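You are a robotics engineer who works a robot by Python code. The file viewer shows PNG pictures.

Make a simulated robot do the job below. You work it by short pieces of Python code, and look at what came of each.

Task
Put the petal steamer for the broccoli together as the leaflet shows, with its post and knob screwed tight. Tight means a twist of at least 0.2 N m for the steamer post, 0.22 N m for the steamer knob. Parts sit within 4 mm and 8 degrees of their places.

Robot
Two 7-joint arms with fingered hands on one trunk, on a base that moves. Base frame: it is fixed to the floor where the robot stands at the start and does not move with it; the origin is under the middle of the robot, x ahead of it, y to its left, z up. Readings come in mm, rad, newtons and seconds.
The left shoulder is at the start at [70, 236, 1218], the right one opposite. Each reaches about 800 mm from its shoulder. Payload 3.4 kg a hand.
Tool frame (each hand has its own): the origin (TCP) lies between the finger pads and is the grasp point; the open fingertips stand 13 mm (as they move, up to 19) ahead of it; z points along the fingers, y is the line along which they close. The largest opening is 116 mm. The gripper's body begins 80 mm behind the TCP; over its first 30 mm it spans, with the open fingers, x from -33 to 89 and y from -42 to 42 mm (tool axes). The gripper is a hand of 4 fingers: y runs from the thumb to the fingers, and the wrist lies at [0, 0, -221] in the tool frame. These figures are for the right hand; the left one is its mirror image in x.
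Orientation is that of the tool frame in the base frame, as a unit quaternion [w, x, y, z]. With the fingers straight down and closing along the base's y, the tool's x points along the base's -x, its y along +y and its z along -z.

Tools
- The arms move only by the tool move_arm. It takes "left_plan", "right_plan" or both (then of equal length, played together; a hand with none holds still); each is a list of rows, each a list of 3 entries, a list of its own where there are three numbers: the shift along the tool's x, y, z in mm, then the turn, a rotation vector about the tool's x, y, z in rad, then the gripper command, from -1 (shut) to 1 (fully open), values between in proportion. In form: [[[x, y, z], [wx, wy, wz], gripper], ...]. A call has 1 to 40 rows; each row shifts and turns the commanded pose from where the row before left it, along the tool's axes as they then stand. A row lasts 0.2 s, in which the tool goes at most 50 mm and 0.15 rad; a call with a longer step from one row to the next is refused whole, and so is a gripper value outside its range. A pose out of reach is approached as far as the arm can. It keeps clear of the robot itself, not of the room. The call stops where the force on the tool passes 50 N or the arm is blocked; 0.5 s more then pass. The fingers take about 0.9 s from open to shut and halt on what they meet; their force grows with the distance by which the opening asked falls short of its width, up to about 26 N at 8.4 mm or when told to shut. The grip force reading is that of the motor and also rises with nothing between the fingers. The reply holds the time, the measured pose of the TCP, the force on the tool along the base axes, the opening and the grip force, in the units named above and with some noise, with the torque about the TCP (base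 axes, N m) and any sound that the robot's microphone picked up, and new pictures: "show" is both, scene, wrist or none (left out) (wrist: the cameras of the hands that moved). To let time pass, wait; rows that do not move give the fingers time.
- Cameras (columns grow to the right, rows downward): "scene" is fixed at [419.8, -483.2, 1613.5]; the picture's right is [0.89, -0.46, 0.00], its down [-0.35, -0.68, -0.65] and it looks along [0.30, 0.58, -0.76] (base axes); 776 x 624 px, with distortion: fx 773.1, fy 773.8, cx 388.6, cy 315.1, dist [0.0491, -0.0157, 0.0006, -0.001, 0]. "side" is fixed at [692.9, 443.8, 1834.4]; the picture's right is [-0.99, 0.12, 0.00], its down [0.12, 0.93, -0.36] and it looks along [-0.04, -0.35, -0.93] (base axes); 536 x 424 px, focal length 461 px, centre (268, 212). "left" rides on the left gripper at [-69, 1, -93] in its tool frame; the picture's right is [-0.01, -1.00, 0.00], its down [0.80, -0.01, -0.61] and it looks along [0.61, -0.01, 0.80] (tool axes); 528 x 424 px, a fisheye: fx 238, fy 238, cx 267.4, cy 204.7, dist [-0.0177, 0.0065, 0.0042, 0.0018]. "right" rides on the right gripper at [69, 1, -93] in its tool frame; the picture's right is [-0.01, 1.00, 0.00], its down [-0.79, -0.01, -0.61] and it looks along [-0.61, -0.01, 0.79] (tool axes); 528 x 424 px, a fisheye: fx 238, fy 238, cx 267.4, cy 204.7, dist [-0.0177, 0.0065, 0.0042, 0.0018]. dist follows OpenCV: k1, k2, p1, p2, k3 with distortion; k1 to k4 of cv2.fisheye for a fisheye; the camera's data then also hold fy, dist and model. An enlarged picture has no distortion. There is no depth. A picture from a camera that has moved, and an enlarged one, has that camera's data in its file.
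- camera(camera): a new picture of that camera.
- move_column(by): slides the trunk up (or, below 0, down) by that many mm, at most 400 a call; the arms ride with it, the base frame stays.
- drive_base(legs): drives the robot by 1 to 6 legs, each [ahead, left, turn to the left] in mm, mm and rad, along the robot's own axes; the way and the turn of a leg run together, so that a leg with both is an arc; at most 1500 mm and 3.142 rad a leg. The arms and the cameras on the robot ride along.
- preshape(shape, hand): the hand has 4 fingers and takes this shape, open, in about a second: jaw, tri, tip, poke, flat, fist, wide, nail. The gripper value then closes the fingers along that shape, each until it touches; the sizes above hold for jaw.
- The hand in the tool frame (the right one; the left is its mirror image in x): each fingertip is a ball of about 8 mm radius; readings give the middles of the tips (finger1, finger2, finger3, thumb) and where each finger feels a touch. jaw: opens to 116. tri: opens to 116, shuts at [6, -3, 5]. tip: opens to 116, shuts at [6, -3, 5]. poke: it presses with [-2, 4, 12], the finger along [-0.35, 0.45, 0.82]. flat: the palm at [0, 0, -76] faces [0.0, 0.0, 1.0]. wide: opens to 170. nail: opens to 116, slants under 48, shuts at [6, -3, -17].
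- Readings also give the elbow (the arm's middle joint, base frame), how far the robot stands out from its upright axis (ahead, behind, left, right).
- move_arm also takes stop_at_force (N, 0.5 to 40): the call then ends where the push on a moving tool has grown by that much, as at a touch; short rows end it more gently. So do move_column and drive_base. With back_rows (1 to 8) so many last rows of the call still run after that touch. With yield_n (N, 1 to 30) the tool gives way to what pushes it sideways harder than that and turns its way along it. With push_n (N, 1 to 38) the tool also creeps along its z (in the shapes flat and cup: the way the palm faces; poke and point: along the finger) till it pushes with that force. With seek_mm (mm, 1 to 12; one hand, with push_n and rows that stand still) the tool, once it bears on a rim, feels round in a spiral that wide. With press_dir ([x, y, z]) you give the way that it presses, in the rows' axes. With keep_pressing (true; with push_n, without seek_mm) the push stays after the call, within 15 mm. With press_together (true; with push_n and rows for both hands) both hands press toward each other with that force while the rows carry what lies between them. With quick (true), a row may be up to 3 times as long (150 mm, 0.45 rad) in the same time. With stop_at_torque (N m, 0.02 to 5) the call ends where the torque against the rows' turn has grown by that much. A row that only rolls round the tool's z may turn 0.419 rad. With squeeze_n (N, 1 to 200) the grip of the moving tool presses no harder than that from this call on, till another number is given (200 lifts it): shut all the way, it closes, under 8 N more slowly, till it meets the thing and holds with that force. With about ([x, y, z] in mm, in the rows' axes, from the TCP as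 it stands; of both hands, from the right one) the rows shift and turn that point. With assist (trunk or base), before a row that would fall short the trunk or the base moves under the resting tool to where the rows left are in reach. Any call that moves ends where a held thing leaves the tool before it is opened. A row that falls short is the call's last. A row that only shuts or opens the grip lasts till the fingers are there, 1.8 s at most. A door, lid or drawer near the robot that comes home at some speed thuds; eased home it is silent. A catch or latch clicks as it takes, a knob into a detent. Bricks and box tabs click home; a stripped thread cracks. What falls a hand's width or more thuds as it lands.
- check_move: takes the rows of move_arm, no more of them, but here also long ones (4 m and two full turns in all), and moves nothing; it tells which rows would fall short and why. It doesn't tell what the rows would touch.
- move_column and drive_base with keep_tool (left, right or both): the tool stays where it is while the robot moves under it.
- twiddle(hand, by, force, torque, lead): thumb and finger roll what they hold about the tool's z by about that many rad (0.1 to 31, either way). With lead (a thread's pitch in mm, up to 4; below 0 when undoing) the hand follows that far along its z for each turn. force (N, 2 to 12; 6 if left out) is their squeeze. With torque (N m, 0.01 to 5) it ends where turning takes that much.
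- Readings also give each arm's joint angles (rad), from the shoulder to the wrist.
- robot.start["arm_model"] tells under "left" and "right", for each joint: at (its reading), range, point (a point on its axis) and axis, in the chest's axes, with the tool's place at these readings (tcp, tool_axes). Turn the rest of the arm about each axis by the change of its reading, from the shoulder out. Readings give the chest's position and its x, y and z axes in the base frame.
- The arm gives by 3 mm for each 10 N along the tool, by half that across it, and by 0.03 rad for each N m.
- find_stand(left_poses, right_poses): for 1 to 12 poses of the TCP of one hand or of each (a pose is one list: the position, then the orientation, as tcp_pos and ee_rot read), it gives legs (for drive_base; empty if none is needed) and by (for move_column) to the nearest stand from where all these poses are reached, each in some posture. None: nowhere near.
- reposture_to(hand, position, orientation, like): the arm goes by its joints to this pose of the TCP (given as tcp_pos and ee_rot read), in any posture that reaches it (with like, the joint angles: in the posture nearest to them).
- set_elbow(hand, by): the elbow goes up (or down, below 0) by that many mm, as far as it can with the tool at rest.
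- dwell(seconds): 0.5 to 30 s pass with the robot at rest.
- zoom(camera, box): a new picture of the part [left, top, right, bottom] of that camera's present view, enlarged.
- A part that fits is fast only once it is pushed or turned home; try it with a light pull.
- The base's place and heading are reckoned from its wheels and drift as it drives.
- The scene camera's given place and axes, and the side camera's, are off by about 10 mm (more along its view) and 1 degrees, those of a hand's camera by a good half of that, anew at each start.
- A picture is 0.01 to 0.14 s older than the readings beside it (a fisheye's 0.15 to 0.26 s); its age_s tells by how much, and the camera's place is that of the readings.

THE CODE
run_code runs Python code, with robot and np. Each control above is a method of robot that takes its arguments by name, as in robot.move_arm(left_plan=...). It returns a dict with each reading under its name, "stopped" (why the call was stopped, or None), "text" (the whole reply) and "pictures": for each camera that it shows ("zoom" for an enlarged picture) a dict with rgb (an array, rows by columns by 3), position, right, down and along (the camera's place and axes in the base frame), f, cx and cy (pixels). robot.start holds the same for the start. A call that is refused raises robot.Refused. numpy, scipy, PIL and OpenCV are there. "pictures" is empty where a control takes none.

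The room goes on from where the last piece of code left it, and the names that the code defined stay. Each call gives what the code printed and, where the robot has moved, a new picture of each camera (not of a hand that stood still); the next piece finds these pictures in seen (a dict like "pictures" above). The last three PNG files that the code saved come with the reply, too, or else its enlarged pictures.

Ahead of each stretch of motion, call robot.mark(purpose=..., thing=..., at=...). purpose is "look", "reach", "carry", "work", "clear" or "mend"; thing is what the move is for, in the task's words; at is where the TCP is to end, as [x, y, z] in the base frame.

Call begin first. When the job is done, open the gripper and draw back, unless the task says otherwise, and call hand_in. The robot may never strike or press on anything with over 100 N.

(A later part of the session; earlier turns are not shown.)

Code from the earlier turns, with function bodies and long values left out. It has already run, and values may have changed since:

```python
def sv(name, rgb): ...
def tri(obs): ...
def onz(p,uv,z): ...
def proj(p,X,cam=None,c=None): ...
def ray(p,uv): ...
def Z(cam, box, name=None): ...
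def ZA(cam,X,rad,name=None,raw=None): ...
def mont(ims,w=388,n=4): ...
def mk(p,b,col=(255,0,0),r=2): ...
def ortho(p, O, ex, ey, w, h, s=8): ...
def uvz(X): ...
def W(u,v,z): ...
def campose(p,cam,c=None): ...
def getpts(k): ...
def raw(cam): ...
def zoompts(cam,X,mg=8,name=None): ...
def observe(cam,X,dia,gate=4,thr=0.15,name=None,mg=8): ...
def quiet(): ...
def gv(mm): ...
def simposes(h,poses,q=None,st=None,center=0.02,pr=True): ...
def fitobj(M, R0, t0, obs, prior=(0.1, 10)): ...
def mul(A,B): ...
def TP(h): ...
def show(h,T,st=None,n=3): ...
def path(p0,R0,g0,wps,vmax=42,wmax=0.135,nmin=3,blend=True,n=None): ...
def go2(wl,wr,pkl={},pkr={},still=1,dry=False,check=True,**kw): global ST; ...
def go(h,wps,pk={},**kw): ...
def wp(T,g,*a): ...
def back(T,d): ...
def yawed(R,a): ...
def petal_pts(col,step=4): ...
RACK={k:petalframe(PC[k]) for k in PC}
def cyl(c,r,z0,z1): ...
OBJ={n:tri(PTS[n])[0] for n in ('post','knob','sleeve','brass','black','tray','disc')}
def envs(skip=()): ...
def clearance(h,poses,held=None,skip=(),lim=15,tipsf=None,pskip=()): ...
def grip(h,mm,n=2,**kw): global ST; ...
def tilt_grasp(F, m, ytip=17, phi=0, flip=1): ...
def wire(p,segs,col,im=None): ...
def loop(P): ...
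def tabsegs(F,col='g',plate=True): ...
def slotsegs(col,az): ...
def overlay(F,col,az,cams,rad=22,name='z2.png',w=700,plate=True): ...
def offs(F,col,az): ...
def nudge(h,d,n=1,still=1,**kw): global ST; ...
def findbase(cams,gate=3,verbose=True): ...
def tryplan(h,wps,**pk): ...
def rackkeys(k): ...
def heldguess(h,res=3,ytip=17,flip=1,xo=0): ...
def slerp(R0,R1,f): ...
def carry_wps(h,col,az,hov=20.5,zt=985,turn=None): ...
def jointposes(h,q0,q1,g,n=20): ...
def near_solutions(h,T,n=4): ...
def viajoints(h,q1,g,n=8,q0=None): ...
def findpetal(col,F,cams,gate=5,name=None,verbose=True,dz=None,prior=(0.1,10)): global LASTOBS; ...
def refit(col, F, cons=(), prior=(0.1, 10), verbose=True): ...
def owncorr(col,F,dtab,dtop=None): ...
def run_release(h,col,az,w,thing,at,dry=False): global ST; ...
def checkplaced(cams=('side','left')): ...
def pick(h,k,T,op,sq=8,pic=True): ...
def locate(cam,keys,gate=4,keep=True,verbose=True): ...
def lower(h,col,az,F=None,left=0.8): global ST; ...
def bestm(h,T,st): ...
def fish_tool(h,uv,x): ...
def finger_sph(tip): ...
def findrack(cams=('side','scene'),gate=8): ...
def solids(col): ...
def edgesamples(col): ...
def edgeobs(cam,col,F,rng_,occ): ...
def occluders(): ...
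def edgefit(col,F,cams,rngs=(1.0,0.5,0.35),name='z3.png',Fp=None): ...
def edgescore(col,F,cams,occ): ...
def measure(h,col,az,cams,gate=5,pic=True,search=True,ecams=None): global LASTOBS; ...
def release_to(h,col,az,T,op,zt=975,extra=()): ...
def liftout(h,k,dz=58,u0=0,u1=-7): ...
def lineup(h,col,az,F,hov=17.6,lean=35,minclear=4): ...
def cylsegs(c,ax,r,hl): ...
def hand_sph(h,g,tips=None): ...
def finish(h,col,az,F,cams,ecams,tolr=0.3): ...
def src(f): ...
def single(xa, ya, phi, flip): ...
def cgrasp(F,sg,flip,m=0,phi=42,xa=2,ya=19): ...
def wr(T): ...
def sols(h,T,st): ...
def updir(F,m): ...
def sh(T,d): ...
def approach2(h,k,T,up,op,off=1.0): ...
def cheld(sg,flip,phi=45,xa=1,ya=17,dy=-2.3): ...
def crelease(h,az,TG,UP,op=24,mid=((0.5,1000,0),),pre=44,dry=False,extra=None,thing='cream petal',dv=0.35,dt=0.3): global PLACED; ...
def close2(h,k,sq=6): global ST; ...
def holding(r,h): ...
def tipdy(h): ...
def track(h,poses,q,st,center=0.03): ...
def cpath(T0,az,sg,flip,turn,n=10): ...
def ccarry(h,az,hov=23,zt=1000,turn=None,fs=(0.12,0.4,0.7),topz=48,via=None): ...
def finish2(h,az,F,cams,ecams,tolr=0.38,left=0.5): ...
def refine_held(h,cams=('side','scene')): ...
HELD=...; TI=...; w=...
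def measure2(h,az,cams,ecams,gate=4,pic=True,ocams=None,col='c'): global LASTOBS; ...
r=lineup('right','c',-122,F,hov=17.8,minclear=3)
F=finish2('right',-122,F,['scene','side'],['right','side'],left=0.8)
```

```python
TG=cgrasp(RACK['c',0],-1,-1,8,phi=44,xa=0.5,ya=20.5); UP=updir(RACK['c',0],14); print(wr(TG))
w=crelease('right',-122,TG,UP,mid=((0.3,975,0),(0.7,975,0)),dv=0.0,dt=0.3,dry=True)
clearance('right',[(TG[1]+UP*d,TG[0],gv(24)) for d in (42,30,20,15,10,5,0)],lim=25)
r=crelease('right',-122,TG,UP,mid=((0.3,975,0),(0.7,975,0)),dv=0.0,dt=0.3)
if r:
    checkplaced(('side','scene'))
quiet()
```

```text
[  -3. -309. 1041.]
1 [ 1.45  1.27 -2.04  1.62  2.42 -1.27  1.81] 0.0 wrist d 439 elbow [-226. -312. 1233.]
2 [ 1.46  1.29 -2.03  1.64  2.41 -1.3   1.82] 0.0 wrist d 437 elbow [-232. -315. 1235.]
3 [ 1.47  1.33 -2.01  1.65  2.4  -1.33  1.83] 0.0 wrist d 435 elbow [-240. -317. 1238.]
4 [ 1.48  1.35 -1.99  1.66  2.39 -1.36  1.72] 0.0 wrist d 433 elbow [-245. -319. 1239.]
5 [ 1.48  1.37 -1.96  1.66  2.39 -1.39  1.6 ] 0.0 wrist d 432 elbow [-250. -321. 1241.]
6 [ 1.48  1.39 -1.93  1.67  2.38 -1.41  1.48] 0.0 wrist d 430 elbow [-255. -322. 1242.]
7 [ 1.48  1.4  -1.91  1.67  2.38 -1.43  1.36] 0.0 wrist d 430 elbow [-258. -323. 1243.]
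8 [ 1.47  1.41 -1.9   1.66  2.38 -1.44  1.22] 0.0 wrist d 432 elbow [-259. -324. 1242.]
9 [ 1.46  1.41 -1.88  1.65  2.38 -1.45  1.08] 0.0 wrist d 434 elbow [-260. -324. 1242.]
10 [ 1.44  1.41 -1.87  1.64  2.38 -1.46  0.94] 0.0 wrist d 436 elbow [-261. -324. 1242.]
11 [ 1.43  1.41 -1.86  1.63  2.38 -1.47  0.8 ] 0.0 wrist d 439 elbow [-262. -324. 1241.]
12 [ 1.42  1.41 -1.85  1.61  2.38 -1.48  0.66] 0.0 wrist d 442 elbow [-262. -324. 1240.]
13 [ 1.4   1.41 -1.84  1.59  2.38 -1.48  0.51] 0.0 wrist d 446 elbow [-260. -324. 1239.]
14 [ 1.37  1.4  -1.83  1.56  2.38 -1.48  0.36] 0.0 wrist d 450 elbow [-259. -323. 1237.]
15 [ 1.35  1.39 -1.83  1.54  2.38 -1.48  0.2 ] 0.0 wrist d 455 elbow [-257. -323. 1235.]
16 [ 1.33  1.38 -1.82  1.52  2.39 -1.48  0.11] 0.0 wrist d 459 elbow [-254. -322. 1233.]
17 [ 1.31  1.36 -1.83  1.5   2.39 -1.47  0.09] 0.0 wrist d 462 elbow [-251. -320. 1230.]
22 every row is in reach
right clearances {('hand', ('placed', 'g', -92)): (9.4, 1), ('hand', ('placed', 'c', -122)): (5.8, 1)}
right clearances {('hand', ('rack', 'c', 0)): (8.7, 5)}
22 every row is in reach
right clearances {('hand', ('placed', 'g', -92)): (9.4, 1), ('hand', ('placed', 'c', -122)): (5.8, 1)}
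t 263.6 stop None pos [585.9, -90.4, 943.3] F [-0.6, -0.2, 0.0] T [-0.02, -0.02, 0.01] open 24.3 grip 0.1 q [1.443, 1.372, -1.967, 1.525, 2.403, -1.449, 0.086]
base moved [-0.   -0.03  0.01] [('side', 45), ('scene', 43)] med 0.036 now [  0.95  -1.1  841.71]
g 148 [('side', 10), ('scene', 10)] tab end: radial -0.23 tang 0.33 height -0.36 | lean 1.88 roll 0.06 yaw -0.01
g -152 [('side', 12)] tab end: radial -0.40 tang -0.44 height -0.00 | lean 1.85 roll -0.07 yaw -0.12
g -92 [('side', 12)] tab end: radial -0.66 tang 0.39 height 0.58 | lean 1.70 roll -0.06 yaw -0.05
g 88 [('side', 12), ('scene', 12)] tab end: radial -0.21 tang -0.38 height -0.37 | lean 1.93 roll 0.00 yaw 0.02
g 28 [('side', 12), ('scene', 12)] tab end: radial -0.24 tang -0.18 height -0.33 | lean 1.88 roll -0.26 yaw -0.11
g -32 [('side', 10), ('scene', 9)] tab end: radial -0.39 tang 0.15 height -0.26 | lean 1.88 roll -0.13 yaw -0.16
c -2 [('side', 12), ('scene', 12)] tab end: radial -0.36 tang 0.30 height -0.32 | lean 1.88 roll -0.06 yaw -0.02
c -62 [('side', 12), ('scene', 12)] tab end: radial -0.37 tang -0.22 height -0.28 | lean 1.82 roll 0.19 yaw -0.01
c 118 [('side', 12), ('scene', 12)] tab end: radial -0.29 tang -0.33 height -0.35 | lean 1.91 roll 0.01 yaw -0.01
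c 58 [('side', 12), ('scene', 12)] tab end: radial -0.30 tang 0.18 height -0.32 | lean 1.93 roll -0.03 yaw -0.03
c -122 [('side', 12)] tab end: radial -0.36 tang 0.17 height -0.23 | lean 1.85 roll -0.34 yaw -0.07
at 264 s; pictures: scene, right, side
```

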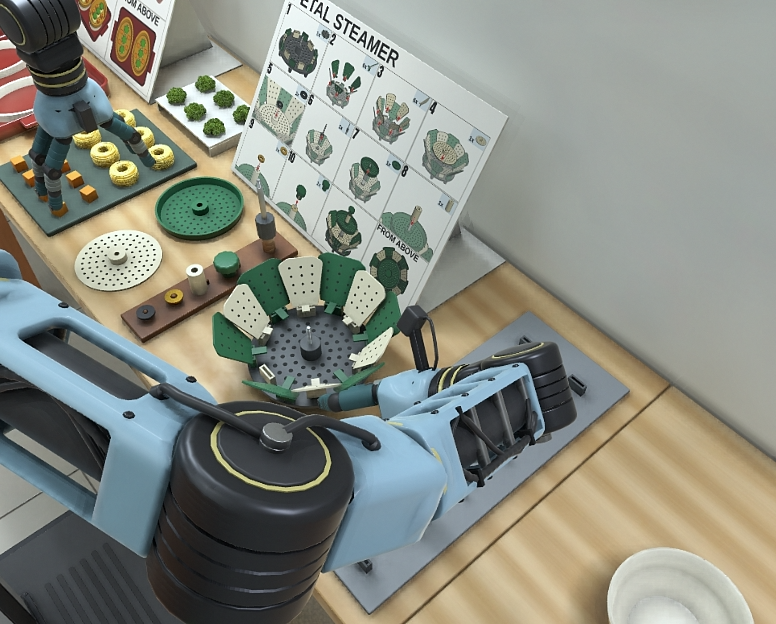

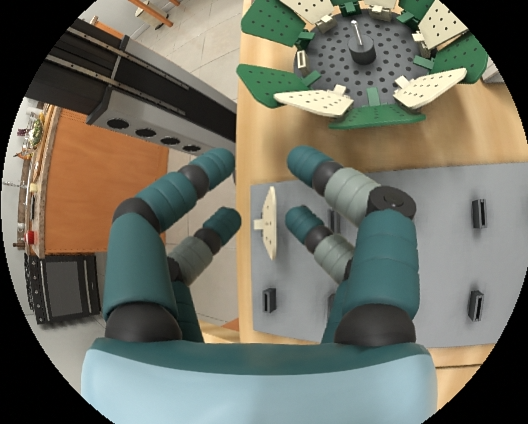

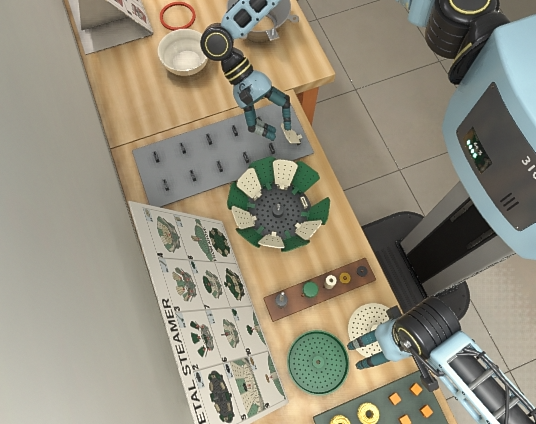

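```python
findrack()
TG=cgrasp(RACK['c',0],-1,-1,8,phi=44,xa=0.5,ya=20.5)
e=approach2('right',('c',0),TG,UP,24,off=0.0)
if np.abs(e).max()<3.5:
    r=close2('right',('c',0))
    if holding(r,'right'):
        r=liftout('right',('c',0),dz=50,u0=0,u1=-1.5); print(holding(r,'right'))
        HELD={'right':cheld(-1,-1,phi=44,xa=0.5,ya=19,dy=tipdy('right'))}
        w,TI=ccarry('right',178,hov=25,zt=1012,fs=(0.08,0.2,0.35,0.5,0.65,0.82))
        ok,t,PS=tryplan('right',w); print(ok,t); clearance('right',PS,held=('c',HELD['right']),lim=30); simposes('right',PS)
        print([wr((R,p)).tolist() for p,R,g in PS])
quiet()
```

```text
rack from start: du -18.6 dv 2.2 yaw -0.33 [(('c', 0), 'side', 9)] med 0.005
locate right {'b': 42} med 0.018 max 0.14 rot [ 1.6  0.6 -0.7] shift [-0.88  0.65 -0.21] at pts [ 0.8  -1.04 -0.09]
right clearances {('hand', ('rack', 'c', 0)): (9.4, 3)}
t 265.1 stop None pos [570.8, -96.0, 899.3] F [-0.3, -0.9, -1.0] T [-0.03, 0.0, -0.01] open 24.3 grip 0.0 q [1.33, 1.335, -1.991, 1.478, 2.431, -1.365, -0.014]
locate right {'b': 43} med 0.020 max 0.45 rot [ 0.9 -0.2 -1.6] shift [-0.3  -0.58 -0.97] at pts [0.52 0.36 0.7 ]
tool error in the petal frame [-0.991 -1.139  0.953]
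pinch at [-0.7 18.8  1.8] shift -0.38
t 267.5 stop None pos [569.2, -96.7, 900.2] F [-0.6, -0.7, -0.5] T [-0.01, 0.01, -0.03] open 0.0 grip 6.1 q [1.33, 1.34, -1.99, 1.484, 2.429, -1.365, -0.012]
[[18.7, 6.2, 4.4], [-18.9, 6.7, 4.9], [-18.6, -7.3, 5.0], [18.0, -6.0, 4.0]] [None, [-18.1, 1.6, 3.9], [-18.9, -0.3, 5.0], None] [-0.07, -0.17, 0.16]
t 269.9 stop None pos [564.9, -95.3, 950.1] F [0.2, 0.0, -0.5] T [-0.03, -0.01, 0.0] open 0.0 grip 6.0 q [1.408, 1.456, -1.922, 1.62, 2.374, -1.445, 0.113]
[[18.7, 6.2, 4.4], [-19.5, 6.7, 3.6], [-19.5, -7.0, 3.5], [18.0, -6.0, 4.0]] [None, [-17.8, 1.2, 3.5], [-18.4, -0.9, 5.5], None]
True
True every row is in reach
right clearances {('petal', ('placed', 'c', -122)): (24.9, 17), ('petal', ('placed', 'g', -152)): (14.1, 28), ('petal', ('placed', 'g', 148)): (14.1, 28), ('petal', 'slots'): (7.6, 28), ('hand', ('placed', 'g', 148)): (18.4, 28), ('hand', ('placed', 'g', -152)): (22.9, 28)}
1 [ 1.42  1.43 -1.9   1.61  2.36 -1.5   0.11] 0.0 wrist d 442 elbow [-266. -326. 1240.]
2 [ 1.45  1.39 -1.88  1.62  2.33 -1.59  0.11] 0.0 wrist d 440 elbow [-256. -323. 1241.]
3 [ 1.47  1.34 -1.86  1.62  2.3  -1.67  0.09] 0.0 wrist d 441 elbow [-241. -318. 1241.]
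4 [ 1.47  1.27 -1.85  1.61  2.26 -1.72  0.05] 0.0 wrist d 442 elbow [-223. -312. 1240.]
5 [ 1.48  1.2  -1.85  1.6   2.23 -1.77  0.01] 0.0 wrist d 444 elbow [-207. -304. 1239.]
6 [ 1.48  1.14 -1.85  1.61  2.19 -1.82 -0.03] 0.0 wrist d 443 elbow [-192. -296. 1239.]
7 [ 1.5   1.08 -1.85  1.62  2.16 -1.87 -0.06] 0.0 wrist d 440 elbow [-178. -287. 1240.]
8 [ 1.51  1.03 -1.85  1.64  2.13 -1.92 -0.09] 0.0 wrist d 436 elbow [-165. -278. 1241.]
9 [ 1.53  0.97 -1.85  1.66  2.1  -1.96 -0.13] 0.0 wrist d 432 elbow [-153. -268. 1243.]
10 [ 1.56  0.91 -1.89  1.69  2.07 -1.98 -0.18] 0.0 wrist d 427 elbow [-140. -257. 1247.]
11 [ 1.6   0.84 -1.95  1.71  2.05 -1.98 -0.23] 0.0 wrist d 422 elbow [-127. -244. 1255.]
12 [ 1.64  0.77 -2.    1.74  2.03 -1.98 -0.28] 0.0 wrist d 416 elbow [-116. -231. 1261.]
13 [ 1.66  0.71 -2.03  1.78  2.   -1.98 -0.32] 0.0 wrist d 409 elbow [-106. -217. 1267.]
14 [ 1.68  0.65 -2.05  1.82  1.96 -1.97 -0.36] 0.0 wrist d 401 elbow [ -97. -204. 1272.]
15 [ 1.7   0.59 -2.07  1.86  1.93 -1.97 -0.4 ] 0.0 wrist d 392 elbow [ -89. -190. 1276.]
16 [ 1.71  0.54 -2.09  1.9   1.89 -1.97 -0.43] 0.0 wrist d 383 elbow [ -83. -176. 1280.]
17 [ 1.73  0.48 -2.1   1.95  1.85 -1.97 -0.46] 0.0 wrist d 372 elbow [ -77. -163. 1284.]
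18 [ 1.74  0.43 -2.1   2.    1.8  -1.97 -0.49] 0.0 wrist d 361 elbow [ -73. -150. 1287.]
19 [ 1.75  0.38 -2.11  2.05  1.76 -1.97 -0.52] 0.0 wrist d 349 elbow [ -69. -137. 1291.]
20 [ 1.76  0.33 -2.12  2.1   1.71 -1.96 -0.55] 0.0 wrist d 337 elbow [ -66. -123. 1295.]
21 [ 1.77  0.27 -2.14  2.15  1.66 -1.95 -0.57] 0.0 wrist d 325 elbow [ -63. -109. 1297.]
22 [ 1.77  0.22 -2.16  2.2   1.6  -1.93 -0.59] 0.0 wrist d 314 elbow [ -61.  -94. 1298.]
23 [ 1.78  0.16 -2.19  2.25  1.53 -1.91 -0.61] 0.0 wrist d 302 elbow [ -59.  -80. 1299.]
24 [ 1.78  0.11 -2.22  2.3   1.46 -1.9  -0.62] 0.0 wrist d 291 elbow [ -59.  -65. 1299.]
25 [ 1.76  0.07 -2.26  2.3   1.4  -1.87 -0.62] 0.0 wrist d 290 elbow [ -58.  -54. 1294.]
26 [ 1.73  0.04 -2.3   2.26  1.37 -1.85 -0.61] 0.0 wrist d 300 elbow [ -57.  -47. 1284.]
27 [ 1.7   0.02 -2.33  2.22  1.35 -1.83 -0.6 ] 0.0 wrist d 308 elbow [ -57.  -42. 1275.]
28 [ 1.69  0.01 -2.35  2.21  1.34 -1.81 -0.6 ] 0.0 wrist d 312 elbow [ -56.  -39. 1271.]
[[4.0, -300.0, 1100.0], [20.0, -284.0, 1116.0], [36.0, -264.0, 1127.0], [51.0, -240.0, 1128.0], [63.0, -215.0, 1129.0], [73.0, -189.0, 1132.0], [80.0, -161.0, 1137.0], [83.0, -132.0, 1143.0], [84.0, -102.0, 1148.0], [82.0, -73.0, 1148.0], [76.0, -44.0, 1148.0], [68.0, -16.0, 1147.0], [56.0, 12.0, 1147.0], [42.0, 37.0, 1147.0], [25.0, 61.0, 1146.0], [6.0, 82.0, 1146.0], [-15.0, 101.0, 1145.0], [-37.0, 117.0, 1145.0], [-61.0, 130.0, 1145.0], [-85.0, 141.0, 1143.0], [-110.0, 147.0, 1139.0], [-134.0, 151.0, 1134.0], [-159.0, 152.0, 1128.0], [-182.0, 149.0, 1121.0], [-192.0, 147.0, 1108.0], [-191.0, 147.0, 1092.0], [-190.0, 147.0, 1078.0], [-190.0, 147.0, 1071.0]]
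at 270 s; pictures: scene, right, side
```

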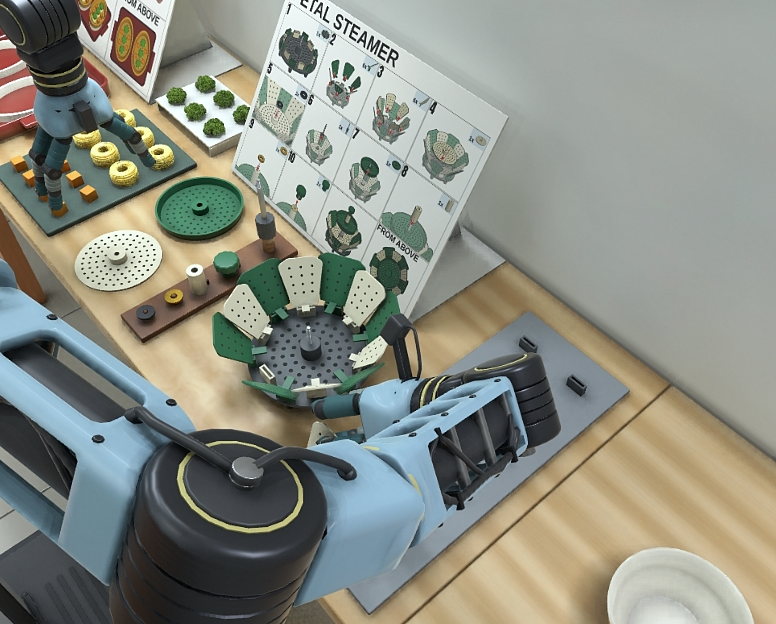

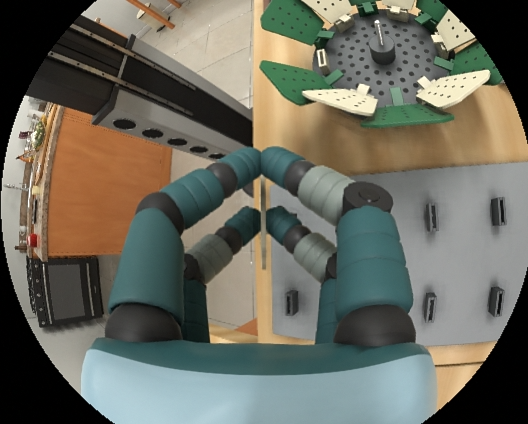

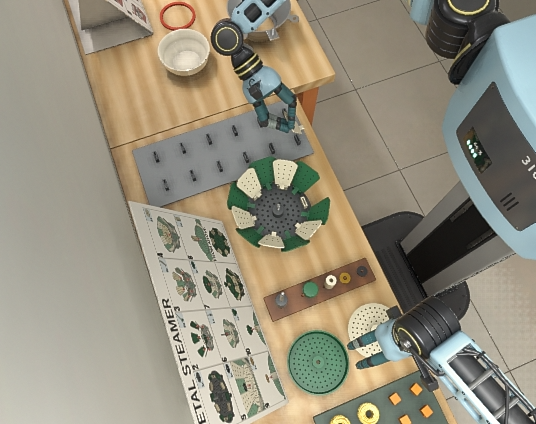

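```python
robot.mark(purpose="carry", thing="cream petal", at=[float(x) for x in TI[1]])
r=go('right',w,still=4,squeeze_n=14)
print(holding(r,'right'),r['right_fingertips'],r.get('right_touch'))
F=measure2('right',178,['scene','side','left'],['right','scene'],gate=4,ocams=['right','side','scene','left'])
```

```text
t 276.8 stop None pos [507.4, 43.8, 943.3] F [-0.8, 0.8, 0.0] T [0.0, 0.0, 0.0] open 1.0 grip 14.0 q [1.763, -0.07, -2.368, 2.218, 1.419, -1.737, -0.569]
True [[19.3, 5.6, 2.7], [-19.6, 5.4, 4.7], [-19.5, -7.0, 3.5], [18.4, -5.0, 2.7]] [None, [-19.3, 1.1, 3.5], [-19.1, -1.5, 4.4], None]
base moved [ 0.  0. -0.] [('side', 45), ('scene', 41)] med 0.036 now [  0.96  -1.1  841.71]
no fix left
by hand camera: tab end: radial 2.77 tang -1.61 height 25.70 | lean -0.22 roll 0.32 yaw -0.32
petal [('side', 8)] err med 0.005 max 0.007 moved [ 0.18  0.77 -0.09] [ 0.04 -0.3  -0.11]
depth shift 0.11 (cos 0.72)
edges 91 med 0.05, 1 over 0.25 holes med 0.011
tab end: radial 3.22 tang -1.53 height 26.08 | lean -0.25 roll -0.04 yaw -0.46
at 277 s; pictures: scene, right, side, z2.png
```

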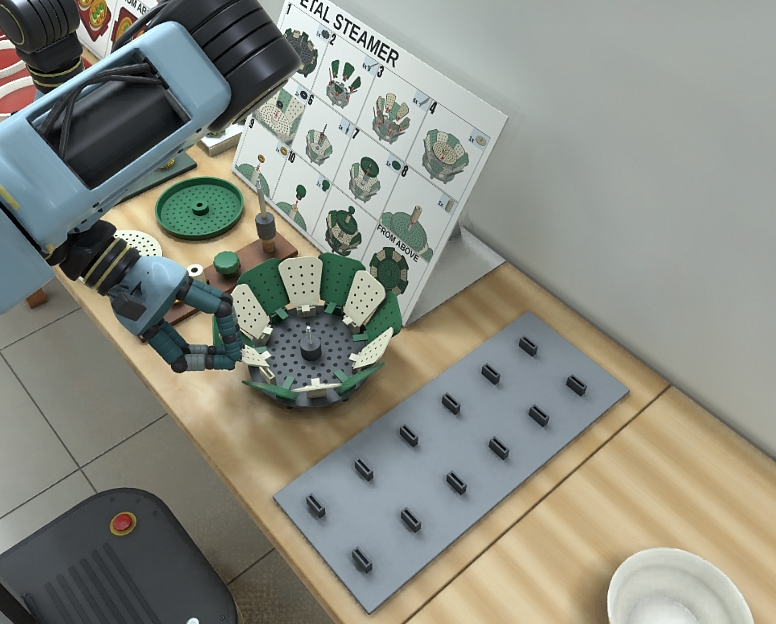

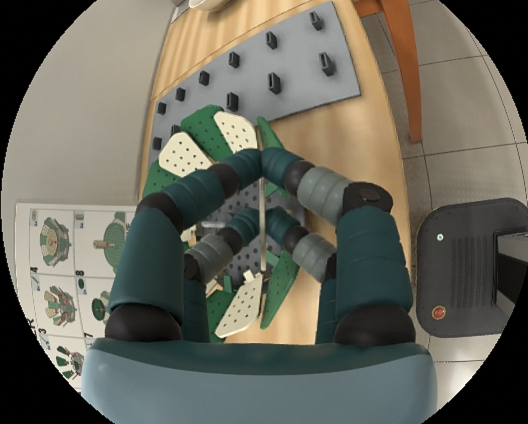

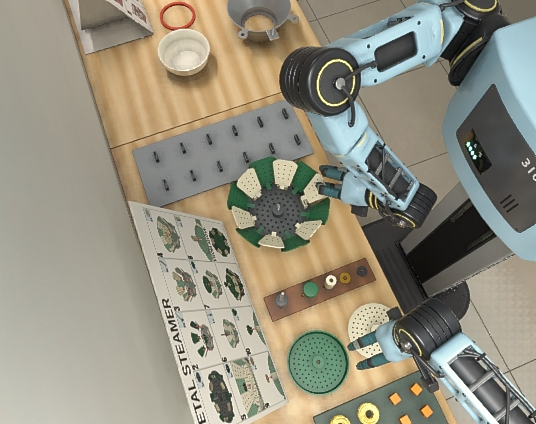

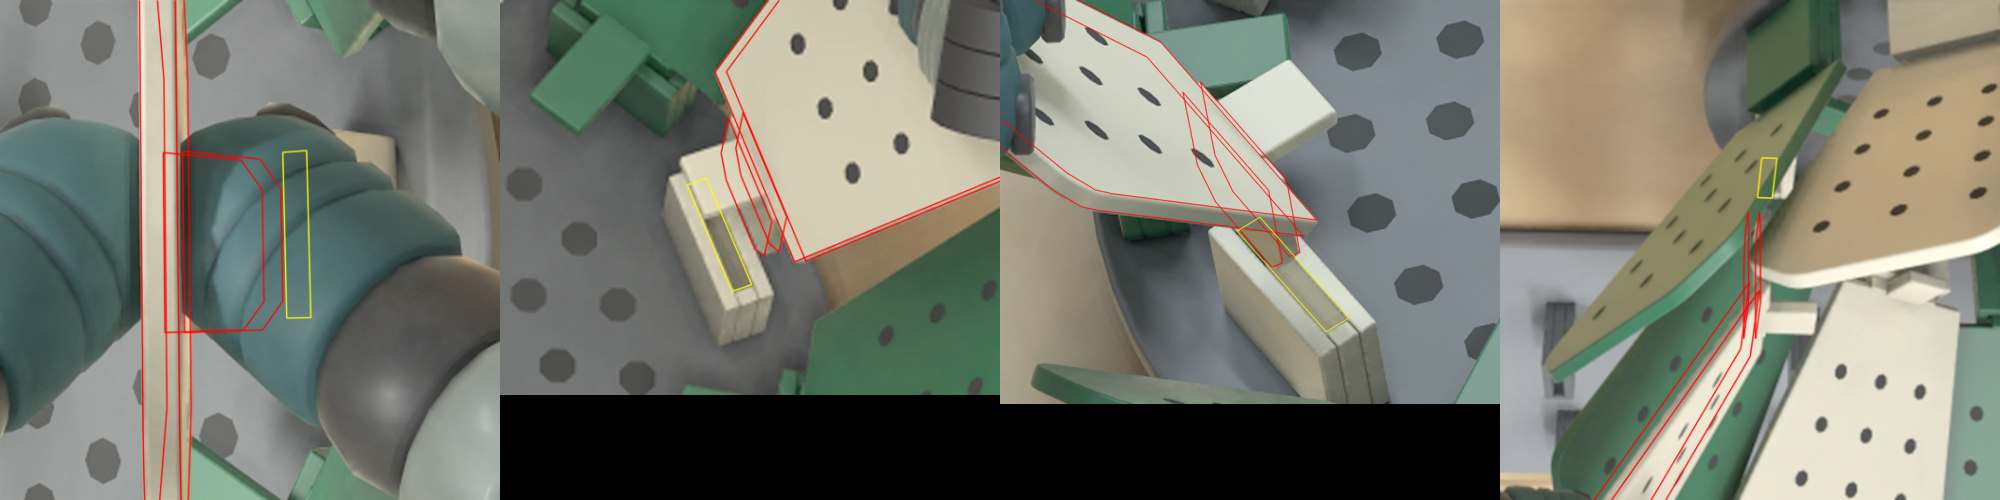

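```python
r=lineup('right','c',178,F,hov=17.6,minclear=3)
F=measure2('right',178,['scene','side'],['right','scene','side'],gate=2.5)
```

```text
right clearances {('hand', ('placed', 'g', 148)): (6.4, 2), ('hand', ('placed', 'g', -152)): (6.7, 2)}
t 278.1 stop None pos [512.5, 40.7, 934.7] F [-1.0, -0.3, 0.5] T [0.01, -0.02, 0.04] open 1.0 grip 14.2 q [1.749, -0.072, -2.398, 2.203, 1.389, -1.719, -0.578]
base moved [ 0.  0. -0.] [('side', 45), ('scene', 40)] med 0.037 now [  0.96  -1.1  841.71]
by hand camera: tab end: radial -0.65 tang 1.73 height 17.37 | lean -0.13 roll 0.03 yaw 0.03
petal [('side', 8)] err med 0.007 max 0.015 moved [-0.16  0.34 -0.4 ] [-0.02  0.06  0.06]
depth shift 0.57 (cos 0.71)
edges 150 med 0.07, 3 over 0.25 holes med 0.029
tab end: radial -0.71 tang 1.86 height 17.45 | lean -0.15 roll 0.29 yaw 0.13
at 278 s; pictures: scene, right, side, z2.png
```

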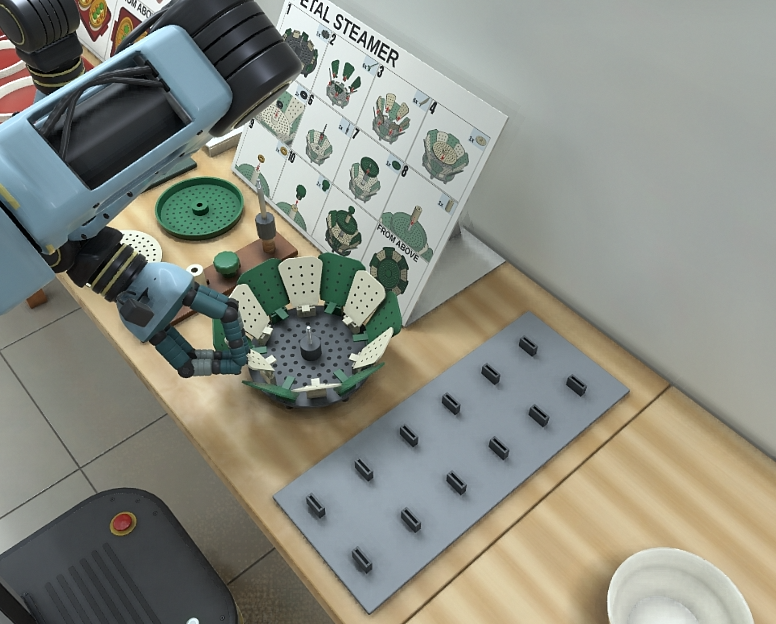

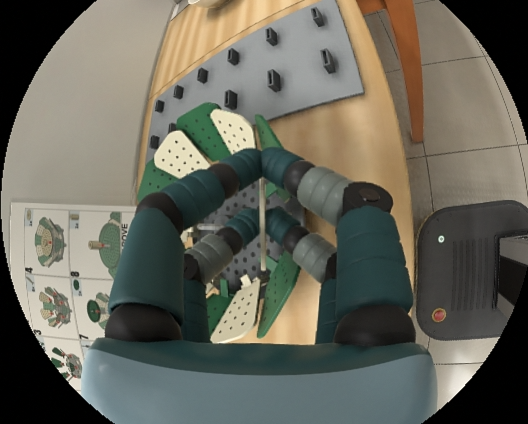

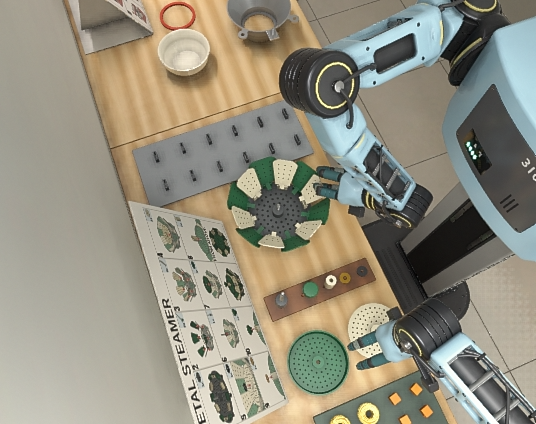

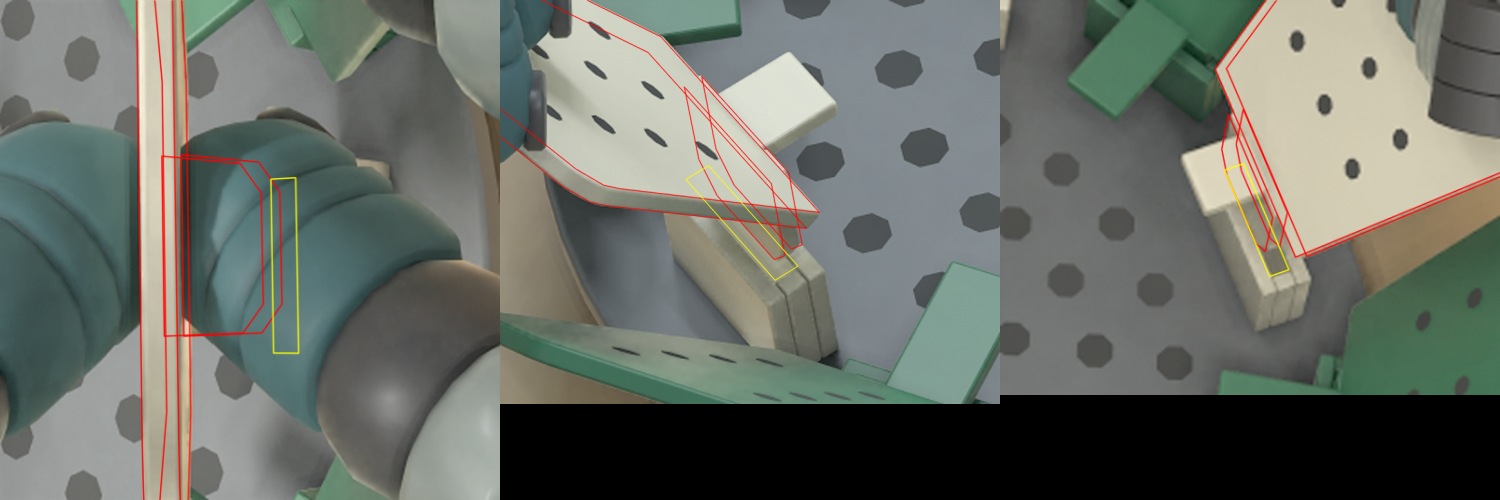

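```python
F=finish2('right',178,F,['scene','side'],['right','scene','side'],left=0.8)
```

```text
t 279.2 stop None pos [510.5, 43.5, 934.0] F [0.5, -0.2, -0.1] T [0.0, 0.04, -0.02] open 1.0 grip 12.9 q [1.744, -0.08, -2.391, 2.199, 1.396, -1.724, -0.572]
base moved [-0. -0. -0.] [('side', 45), ('scene', 42)] med 0.038 now [  0.96  -1.1  841.71]
by hand camera: tab end: radial 1.48 tang -0.36 height 18.09 | lean -0.85 roll 0.00 yaw 0.41
petal [('side', 8)] err med 0.004 max 0.007 moved [-0.92 -0.11  0.51] [ 0.66 -0.23  0.32]
depth shift -1.03 (cos 0.71)
edges 134 med 0.07, 10 over 0.25 holes med 0.021
tab end: radial 1.75 tang -0.98 height 18.16 | lean -0.94 roll 0.40 yaw -0.05
t 280.3 stop None pos [511.9, 42.3, 931.8] F [-0.7, -0.1, -1.2] T [0.02, -0.03, -0.04] open 1.0 grip 13.7 q [1.744, -0.077, -2.398, 2.196, 1.389, -1.721, -0.578]
base moved [ 0. -0.  0.] [('side', 45), ('scene', 41)] med 0.037 now [  0.96  -1.1  841.71]
by hand camera: tab end: radial -0.44 tang -0.11 height 16.63 | lean -1.08 roll 0.56 yaw -0.18
petal [('side', 8)] err med 0.006 max 0.012 moved [0.65 0.04 0.74] [ 0.93 -0.07 -0.49]
depth shift -1.49 (cos 0.70)
edges 138 med 0.07, 6 over 0.25 holes med 0.021
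tab end: radial -0.12 tang 0.08 height 17.21 | lean -1.05 roll 0.52 yaw -0.04
tab end: radial -0.12 tang 0.08 height 17.21 | lean -1.05 roll 0.52 yaw -0.04
t 283.3 stop stopped in row 12 (right hand): the force on the tool changed by as much as was asked; the commanded pose now lies on the row's line, as far along as the tool got pos [513.3, 43.3, 915.8] F [-1.6, -0.8, -0.1] T [0.03, 0.0, 0.02] open 1.0 grip 13.9 q [1.7, -0.094, -2.433, 2.154, 1.36, -1.703, -0.572]
mean force [-1.24, 0.13, 1.23]
base moved [ 0.18 -0.01  0.05] [('side', 45), ('scene', 42)] med 0.037 now [  1.13  -1.15 841.71]
no fix right
by hand camera: tab end: radial -1.35 tang -0.00 height 2.11 | lean -0.26 roll 0.49 yaw -0.12
petal [('side', 8)] err med 0.009 max 0.013 moved [ 0.59 -0.94  1.43] [-0.68 -0.31 -0.72]
depth shift -1.69 (cos 0.71)
edges 84 med 0.06, 11 over 0.25 holes med 0.042
tab end: radial -0.37 tang -0.09 height 1.20 | lean -0.87 roll 0.55 yaw 0.81
at 283 s; pictures: scene, right, side, z2.png
```

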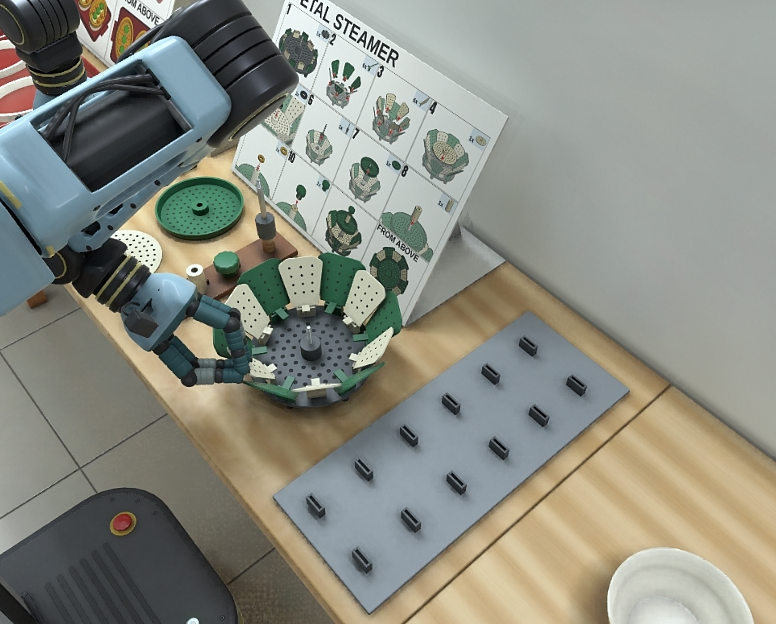

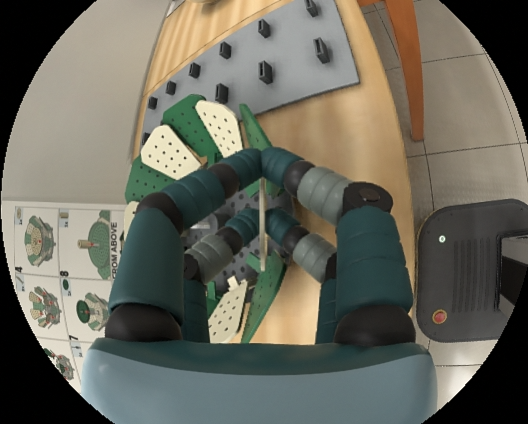

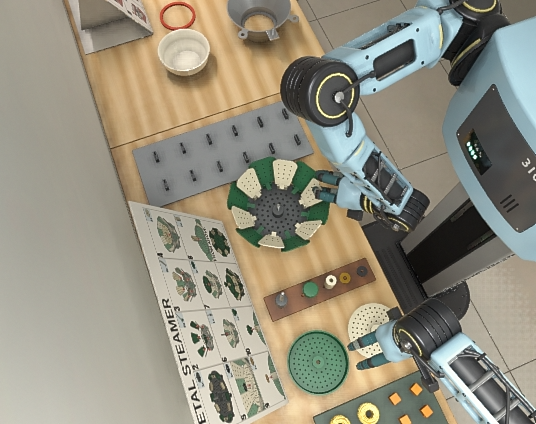

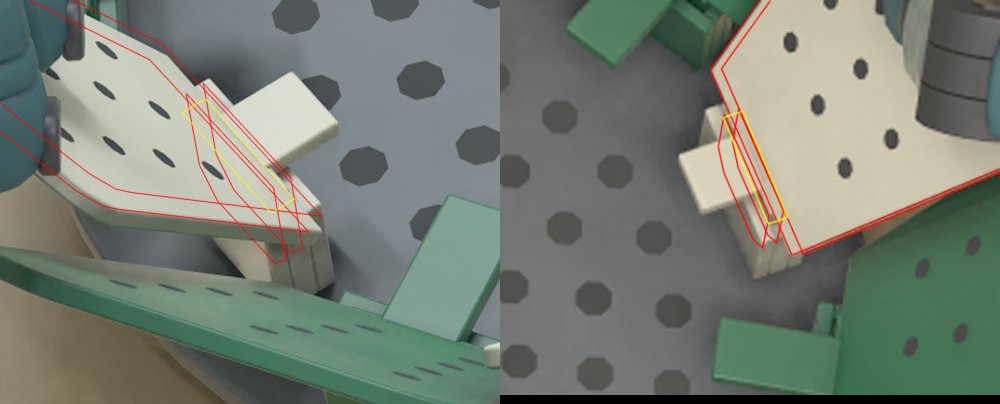

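```python
raw('scene'); raw('side'); raw('left')
Z('scene',[400,100,510,210],'z1.png'); Z('scene',[235,70,360,240],'z2.png'); Z('scene',[315,140,445,310],'z3.png')
```

```text
at 283 s; pictures: z1.png, z2.png, z3.png
```

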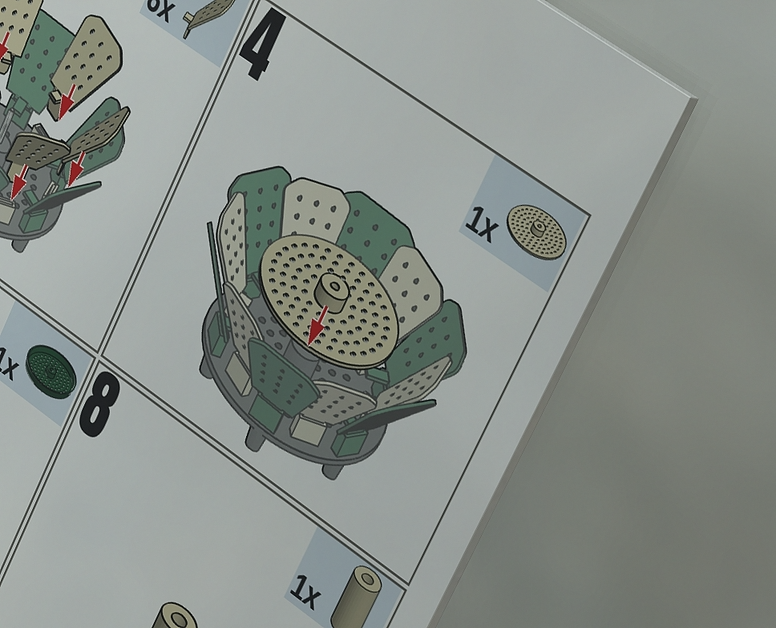

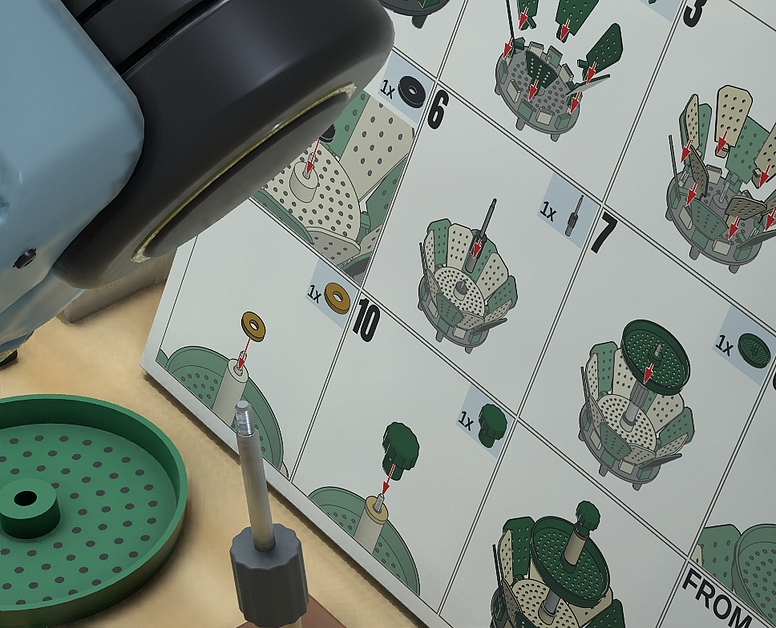

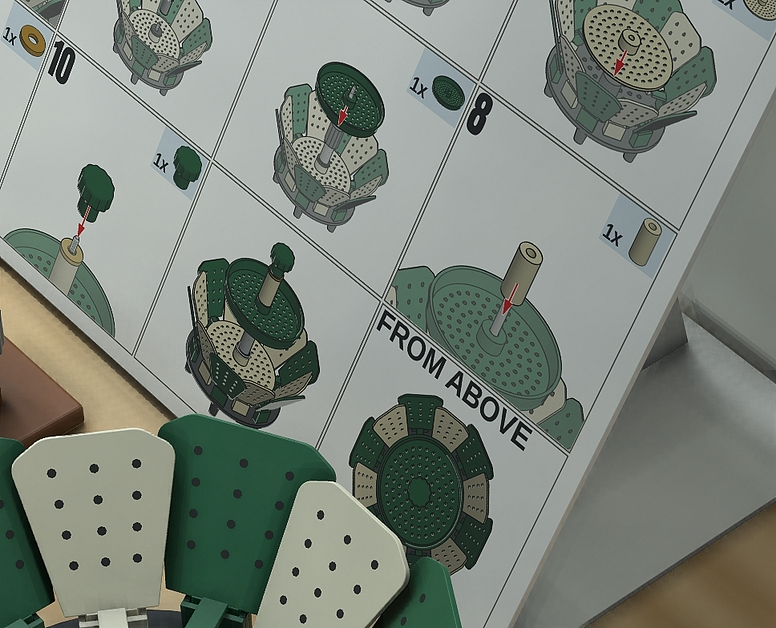

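```python
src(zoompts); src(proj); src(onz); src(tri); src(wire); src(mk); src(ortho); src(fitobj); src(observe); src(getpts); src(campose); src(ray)
print({k:uvz(v).round(1) for k,v in OBJ.items()})
locate('left',['d','t'],4)
a=ZA('left',W(-100,195,838),42); b=ZA('left',W(-20,193,850),48); c=ZA('left',W(74,195,890),75); d=ZA('left',W(-95.6,321.9,828),22)
sv('z1.png',mont([a['rgb'],b['rgb'],c['rgb'],d['rgb']],700,2))
a=ZA('scene',W(74,195,895),68); b=ZA('scene',W(-20,193,850),42); c=ZA('scene',W(46.7,334,828),68); d=ZA('scene',W(-95.6,321.9,828),62)
sv('z2.png',mont([a['rgb'],b['rgb'],c['rgb'],d['rgb']],776,2))
```

```text
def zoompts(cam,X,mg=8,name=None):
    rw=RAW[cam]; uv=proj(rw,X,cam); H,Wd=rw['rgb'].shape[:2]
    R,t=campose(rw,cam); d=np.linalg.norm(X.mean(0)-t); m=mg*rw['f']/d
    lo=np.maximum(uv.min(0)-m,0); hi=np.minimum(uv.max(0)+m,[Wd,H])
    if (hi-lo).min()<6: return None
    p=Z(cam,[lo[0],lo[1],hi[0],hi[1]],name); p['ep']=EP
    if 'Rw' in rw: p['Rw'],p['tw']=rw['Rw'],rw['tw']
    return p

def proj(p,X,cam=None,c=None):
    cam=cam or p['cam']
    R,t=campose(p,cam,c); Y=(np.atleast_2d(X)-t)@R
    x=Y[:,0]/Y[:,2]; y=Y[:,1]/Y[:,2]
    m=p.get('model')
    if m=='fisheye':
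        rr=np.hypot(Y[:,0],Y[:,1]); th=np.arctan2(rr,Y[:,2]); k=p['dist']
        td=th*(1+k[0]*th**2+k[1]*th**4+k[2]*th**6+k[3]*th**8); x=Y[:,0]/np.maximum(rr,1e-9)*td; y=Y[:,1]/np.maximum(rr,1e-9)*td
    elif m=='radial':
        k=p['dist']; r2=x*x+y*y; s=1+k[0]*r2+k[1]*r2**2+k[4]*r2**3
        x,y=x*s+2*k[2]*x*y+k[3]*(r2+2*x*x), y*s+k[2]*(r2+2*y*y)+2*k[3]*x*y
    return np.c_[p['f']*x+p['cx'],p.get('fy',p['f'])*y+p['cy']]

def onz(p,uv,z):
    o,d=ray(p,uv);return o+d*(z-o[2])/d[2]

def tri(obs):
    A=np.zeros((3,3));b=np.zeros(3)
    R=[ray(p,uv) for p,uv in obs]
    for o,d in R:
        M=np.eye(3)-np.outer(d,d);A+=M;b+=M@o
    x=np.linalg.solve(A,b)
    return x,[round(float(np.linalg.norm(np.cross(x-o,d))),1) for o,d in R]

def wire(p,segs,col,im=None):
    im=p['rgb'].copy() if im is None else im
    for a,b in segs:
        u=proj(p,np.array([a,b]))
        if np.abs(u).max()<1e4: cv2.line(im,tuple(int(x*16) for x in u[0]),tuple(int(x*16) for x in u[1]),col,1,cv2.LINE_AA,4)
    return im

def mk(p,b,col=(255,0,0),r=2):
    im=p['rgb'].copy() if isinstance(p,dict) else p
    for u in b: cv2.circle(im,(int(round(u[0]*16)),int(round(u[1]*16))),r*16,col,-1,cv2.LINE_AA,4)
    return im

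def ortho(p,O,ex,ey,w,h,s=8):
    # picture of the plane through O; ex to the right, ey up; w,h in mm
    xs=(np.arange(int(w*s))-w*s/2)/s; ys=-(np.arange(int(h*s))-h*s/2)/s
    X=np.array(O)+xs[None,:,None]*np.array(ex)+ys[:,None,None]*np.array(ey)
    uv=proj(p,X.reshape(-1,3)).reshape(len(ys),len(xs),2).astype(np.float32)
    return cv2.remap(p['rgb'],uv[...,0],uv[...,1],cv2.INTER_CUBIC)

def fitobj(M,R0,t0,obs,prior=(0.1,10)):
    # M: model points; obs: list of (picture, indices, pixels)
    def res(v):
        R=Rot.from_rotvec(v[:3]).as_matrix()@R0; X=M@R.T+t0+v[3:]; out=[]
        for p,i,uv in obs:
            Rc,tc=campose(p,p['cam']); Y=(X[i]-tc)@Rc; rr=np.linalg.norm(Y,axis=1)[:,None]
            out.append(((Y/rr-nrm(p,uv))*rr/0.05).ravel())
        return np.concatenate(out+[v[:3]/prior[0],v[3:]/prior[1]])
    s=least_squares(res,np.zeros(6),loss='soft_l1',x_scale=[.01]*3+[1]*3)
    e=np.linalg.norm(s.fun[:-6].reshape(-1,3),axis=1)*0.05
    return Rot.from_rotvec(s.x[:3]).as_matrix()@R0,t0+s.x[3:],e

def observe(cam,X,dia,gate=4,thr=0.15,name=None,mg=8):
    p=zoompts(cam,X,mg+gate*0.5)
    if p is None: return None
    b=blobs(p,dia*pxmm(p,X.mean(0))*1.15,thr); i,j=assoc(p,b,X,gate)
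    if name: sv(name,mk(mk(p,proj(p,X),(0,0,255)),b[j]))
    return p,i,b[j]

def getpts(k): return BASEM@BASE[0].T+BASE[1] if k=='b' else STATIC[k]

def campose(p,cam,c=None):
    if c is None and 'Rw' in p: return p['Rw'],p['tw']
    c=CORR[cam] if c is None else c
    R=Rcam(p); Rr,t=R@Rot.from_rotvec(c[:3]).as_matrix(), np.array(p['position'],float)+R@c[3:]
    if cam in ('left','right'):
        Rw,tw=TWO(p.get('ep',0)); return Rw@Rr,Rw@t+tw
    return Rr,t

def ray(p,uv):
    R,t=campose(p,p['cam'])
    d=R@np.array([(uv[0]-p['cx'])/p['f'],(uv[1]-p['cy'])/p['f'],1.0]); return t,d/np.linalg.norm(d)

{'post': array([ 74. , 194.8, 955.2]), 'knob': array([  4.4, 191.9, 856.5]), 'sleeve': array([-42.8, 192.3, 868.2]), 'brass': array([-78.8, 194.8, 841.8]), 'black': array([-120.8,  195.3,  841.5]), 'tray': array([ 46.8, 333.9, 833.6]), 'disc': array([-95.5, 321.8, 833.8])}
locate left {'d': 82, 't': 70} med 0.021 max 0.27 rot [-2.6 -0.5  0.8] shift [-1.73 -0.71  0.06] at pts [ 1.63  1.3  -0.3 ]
at 283 s; pictures: z1.png, z2.png
```

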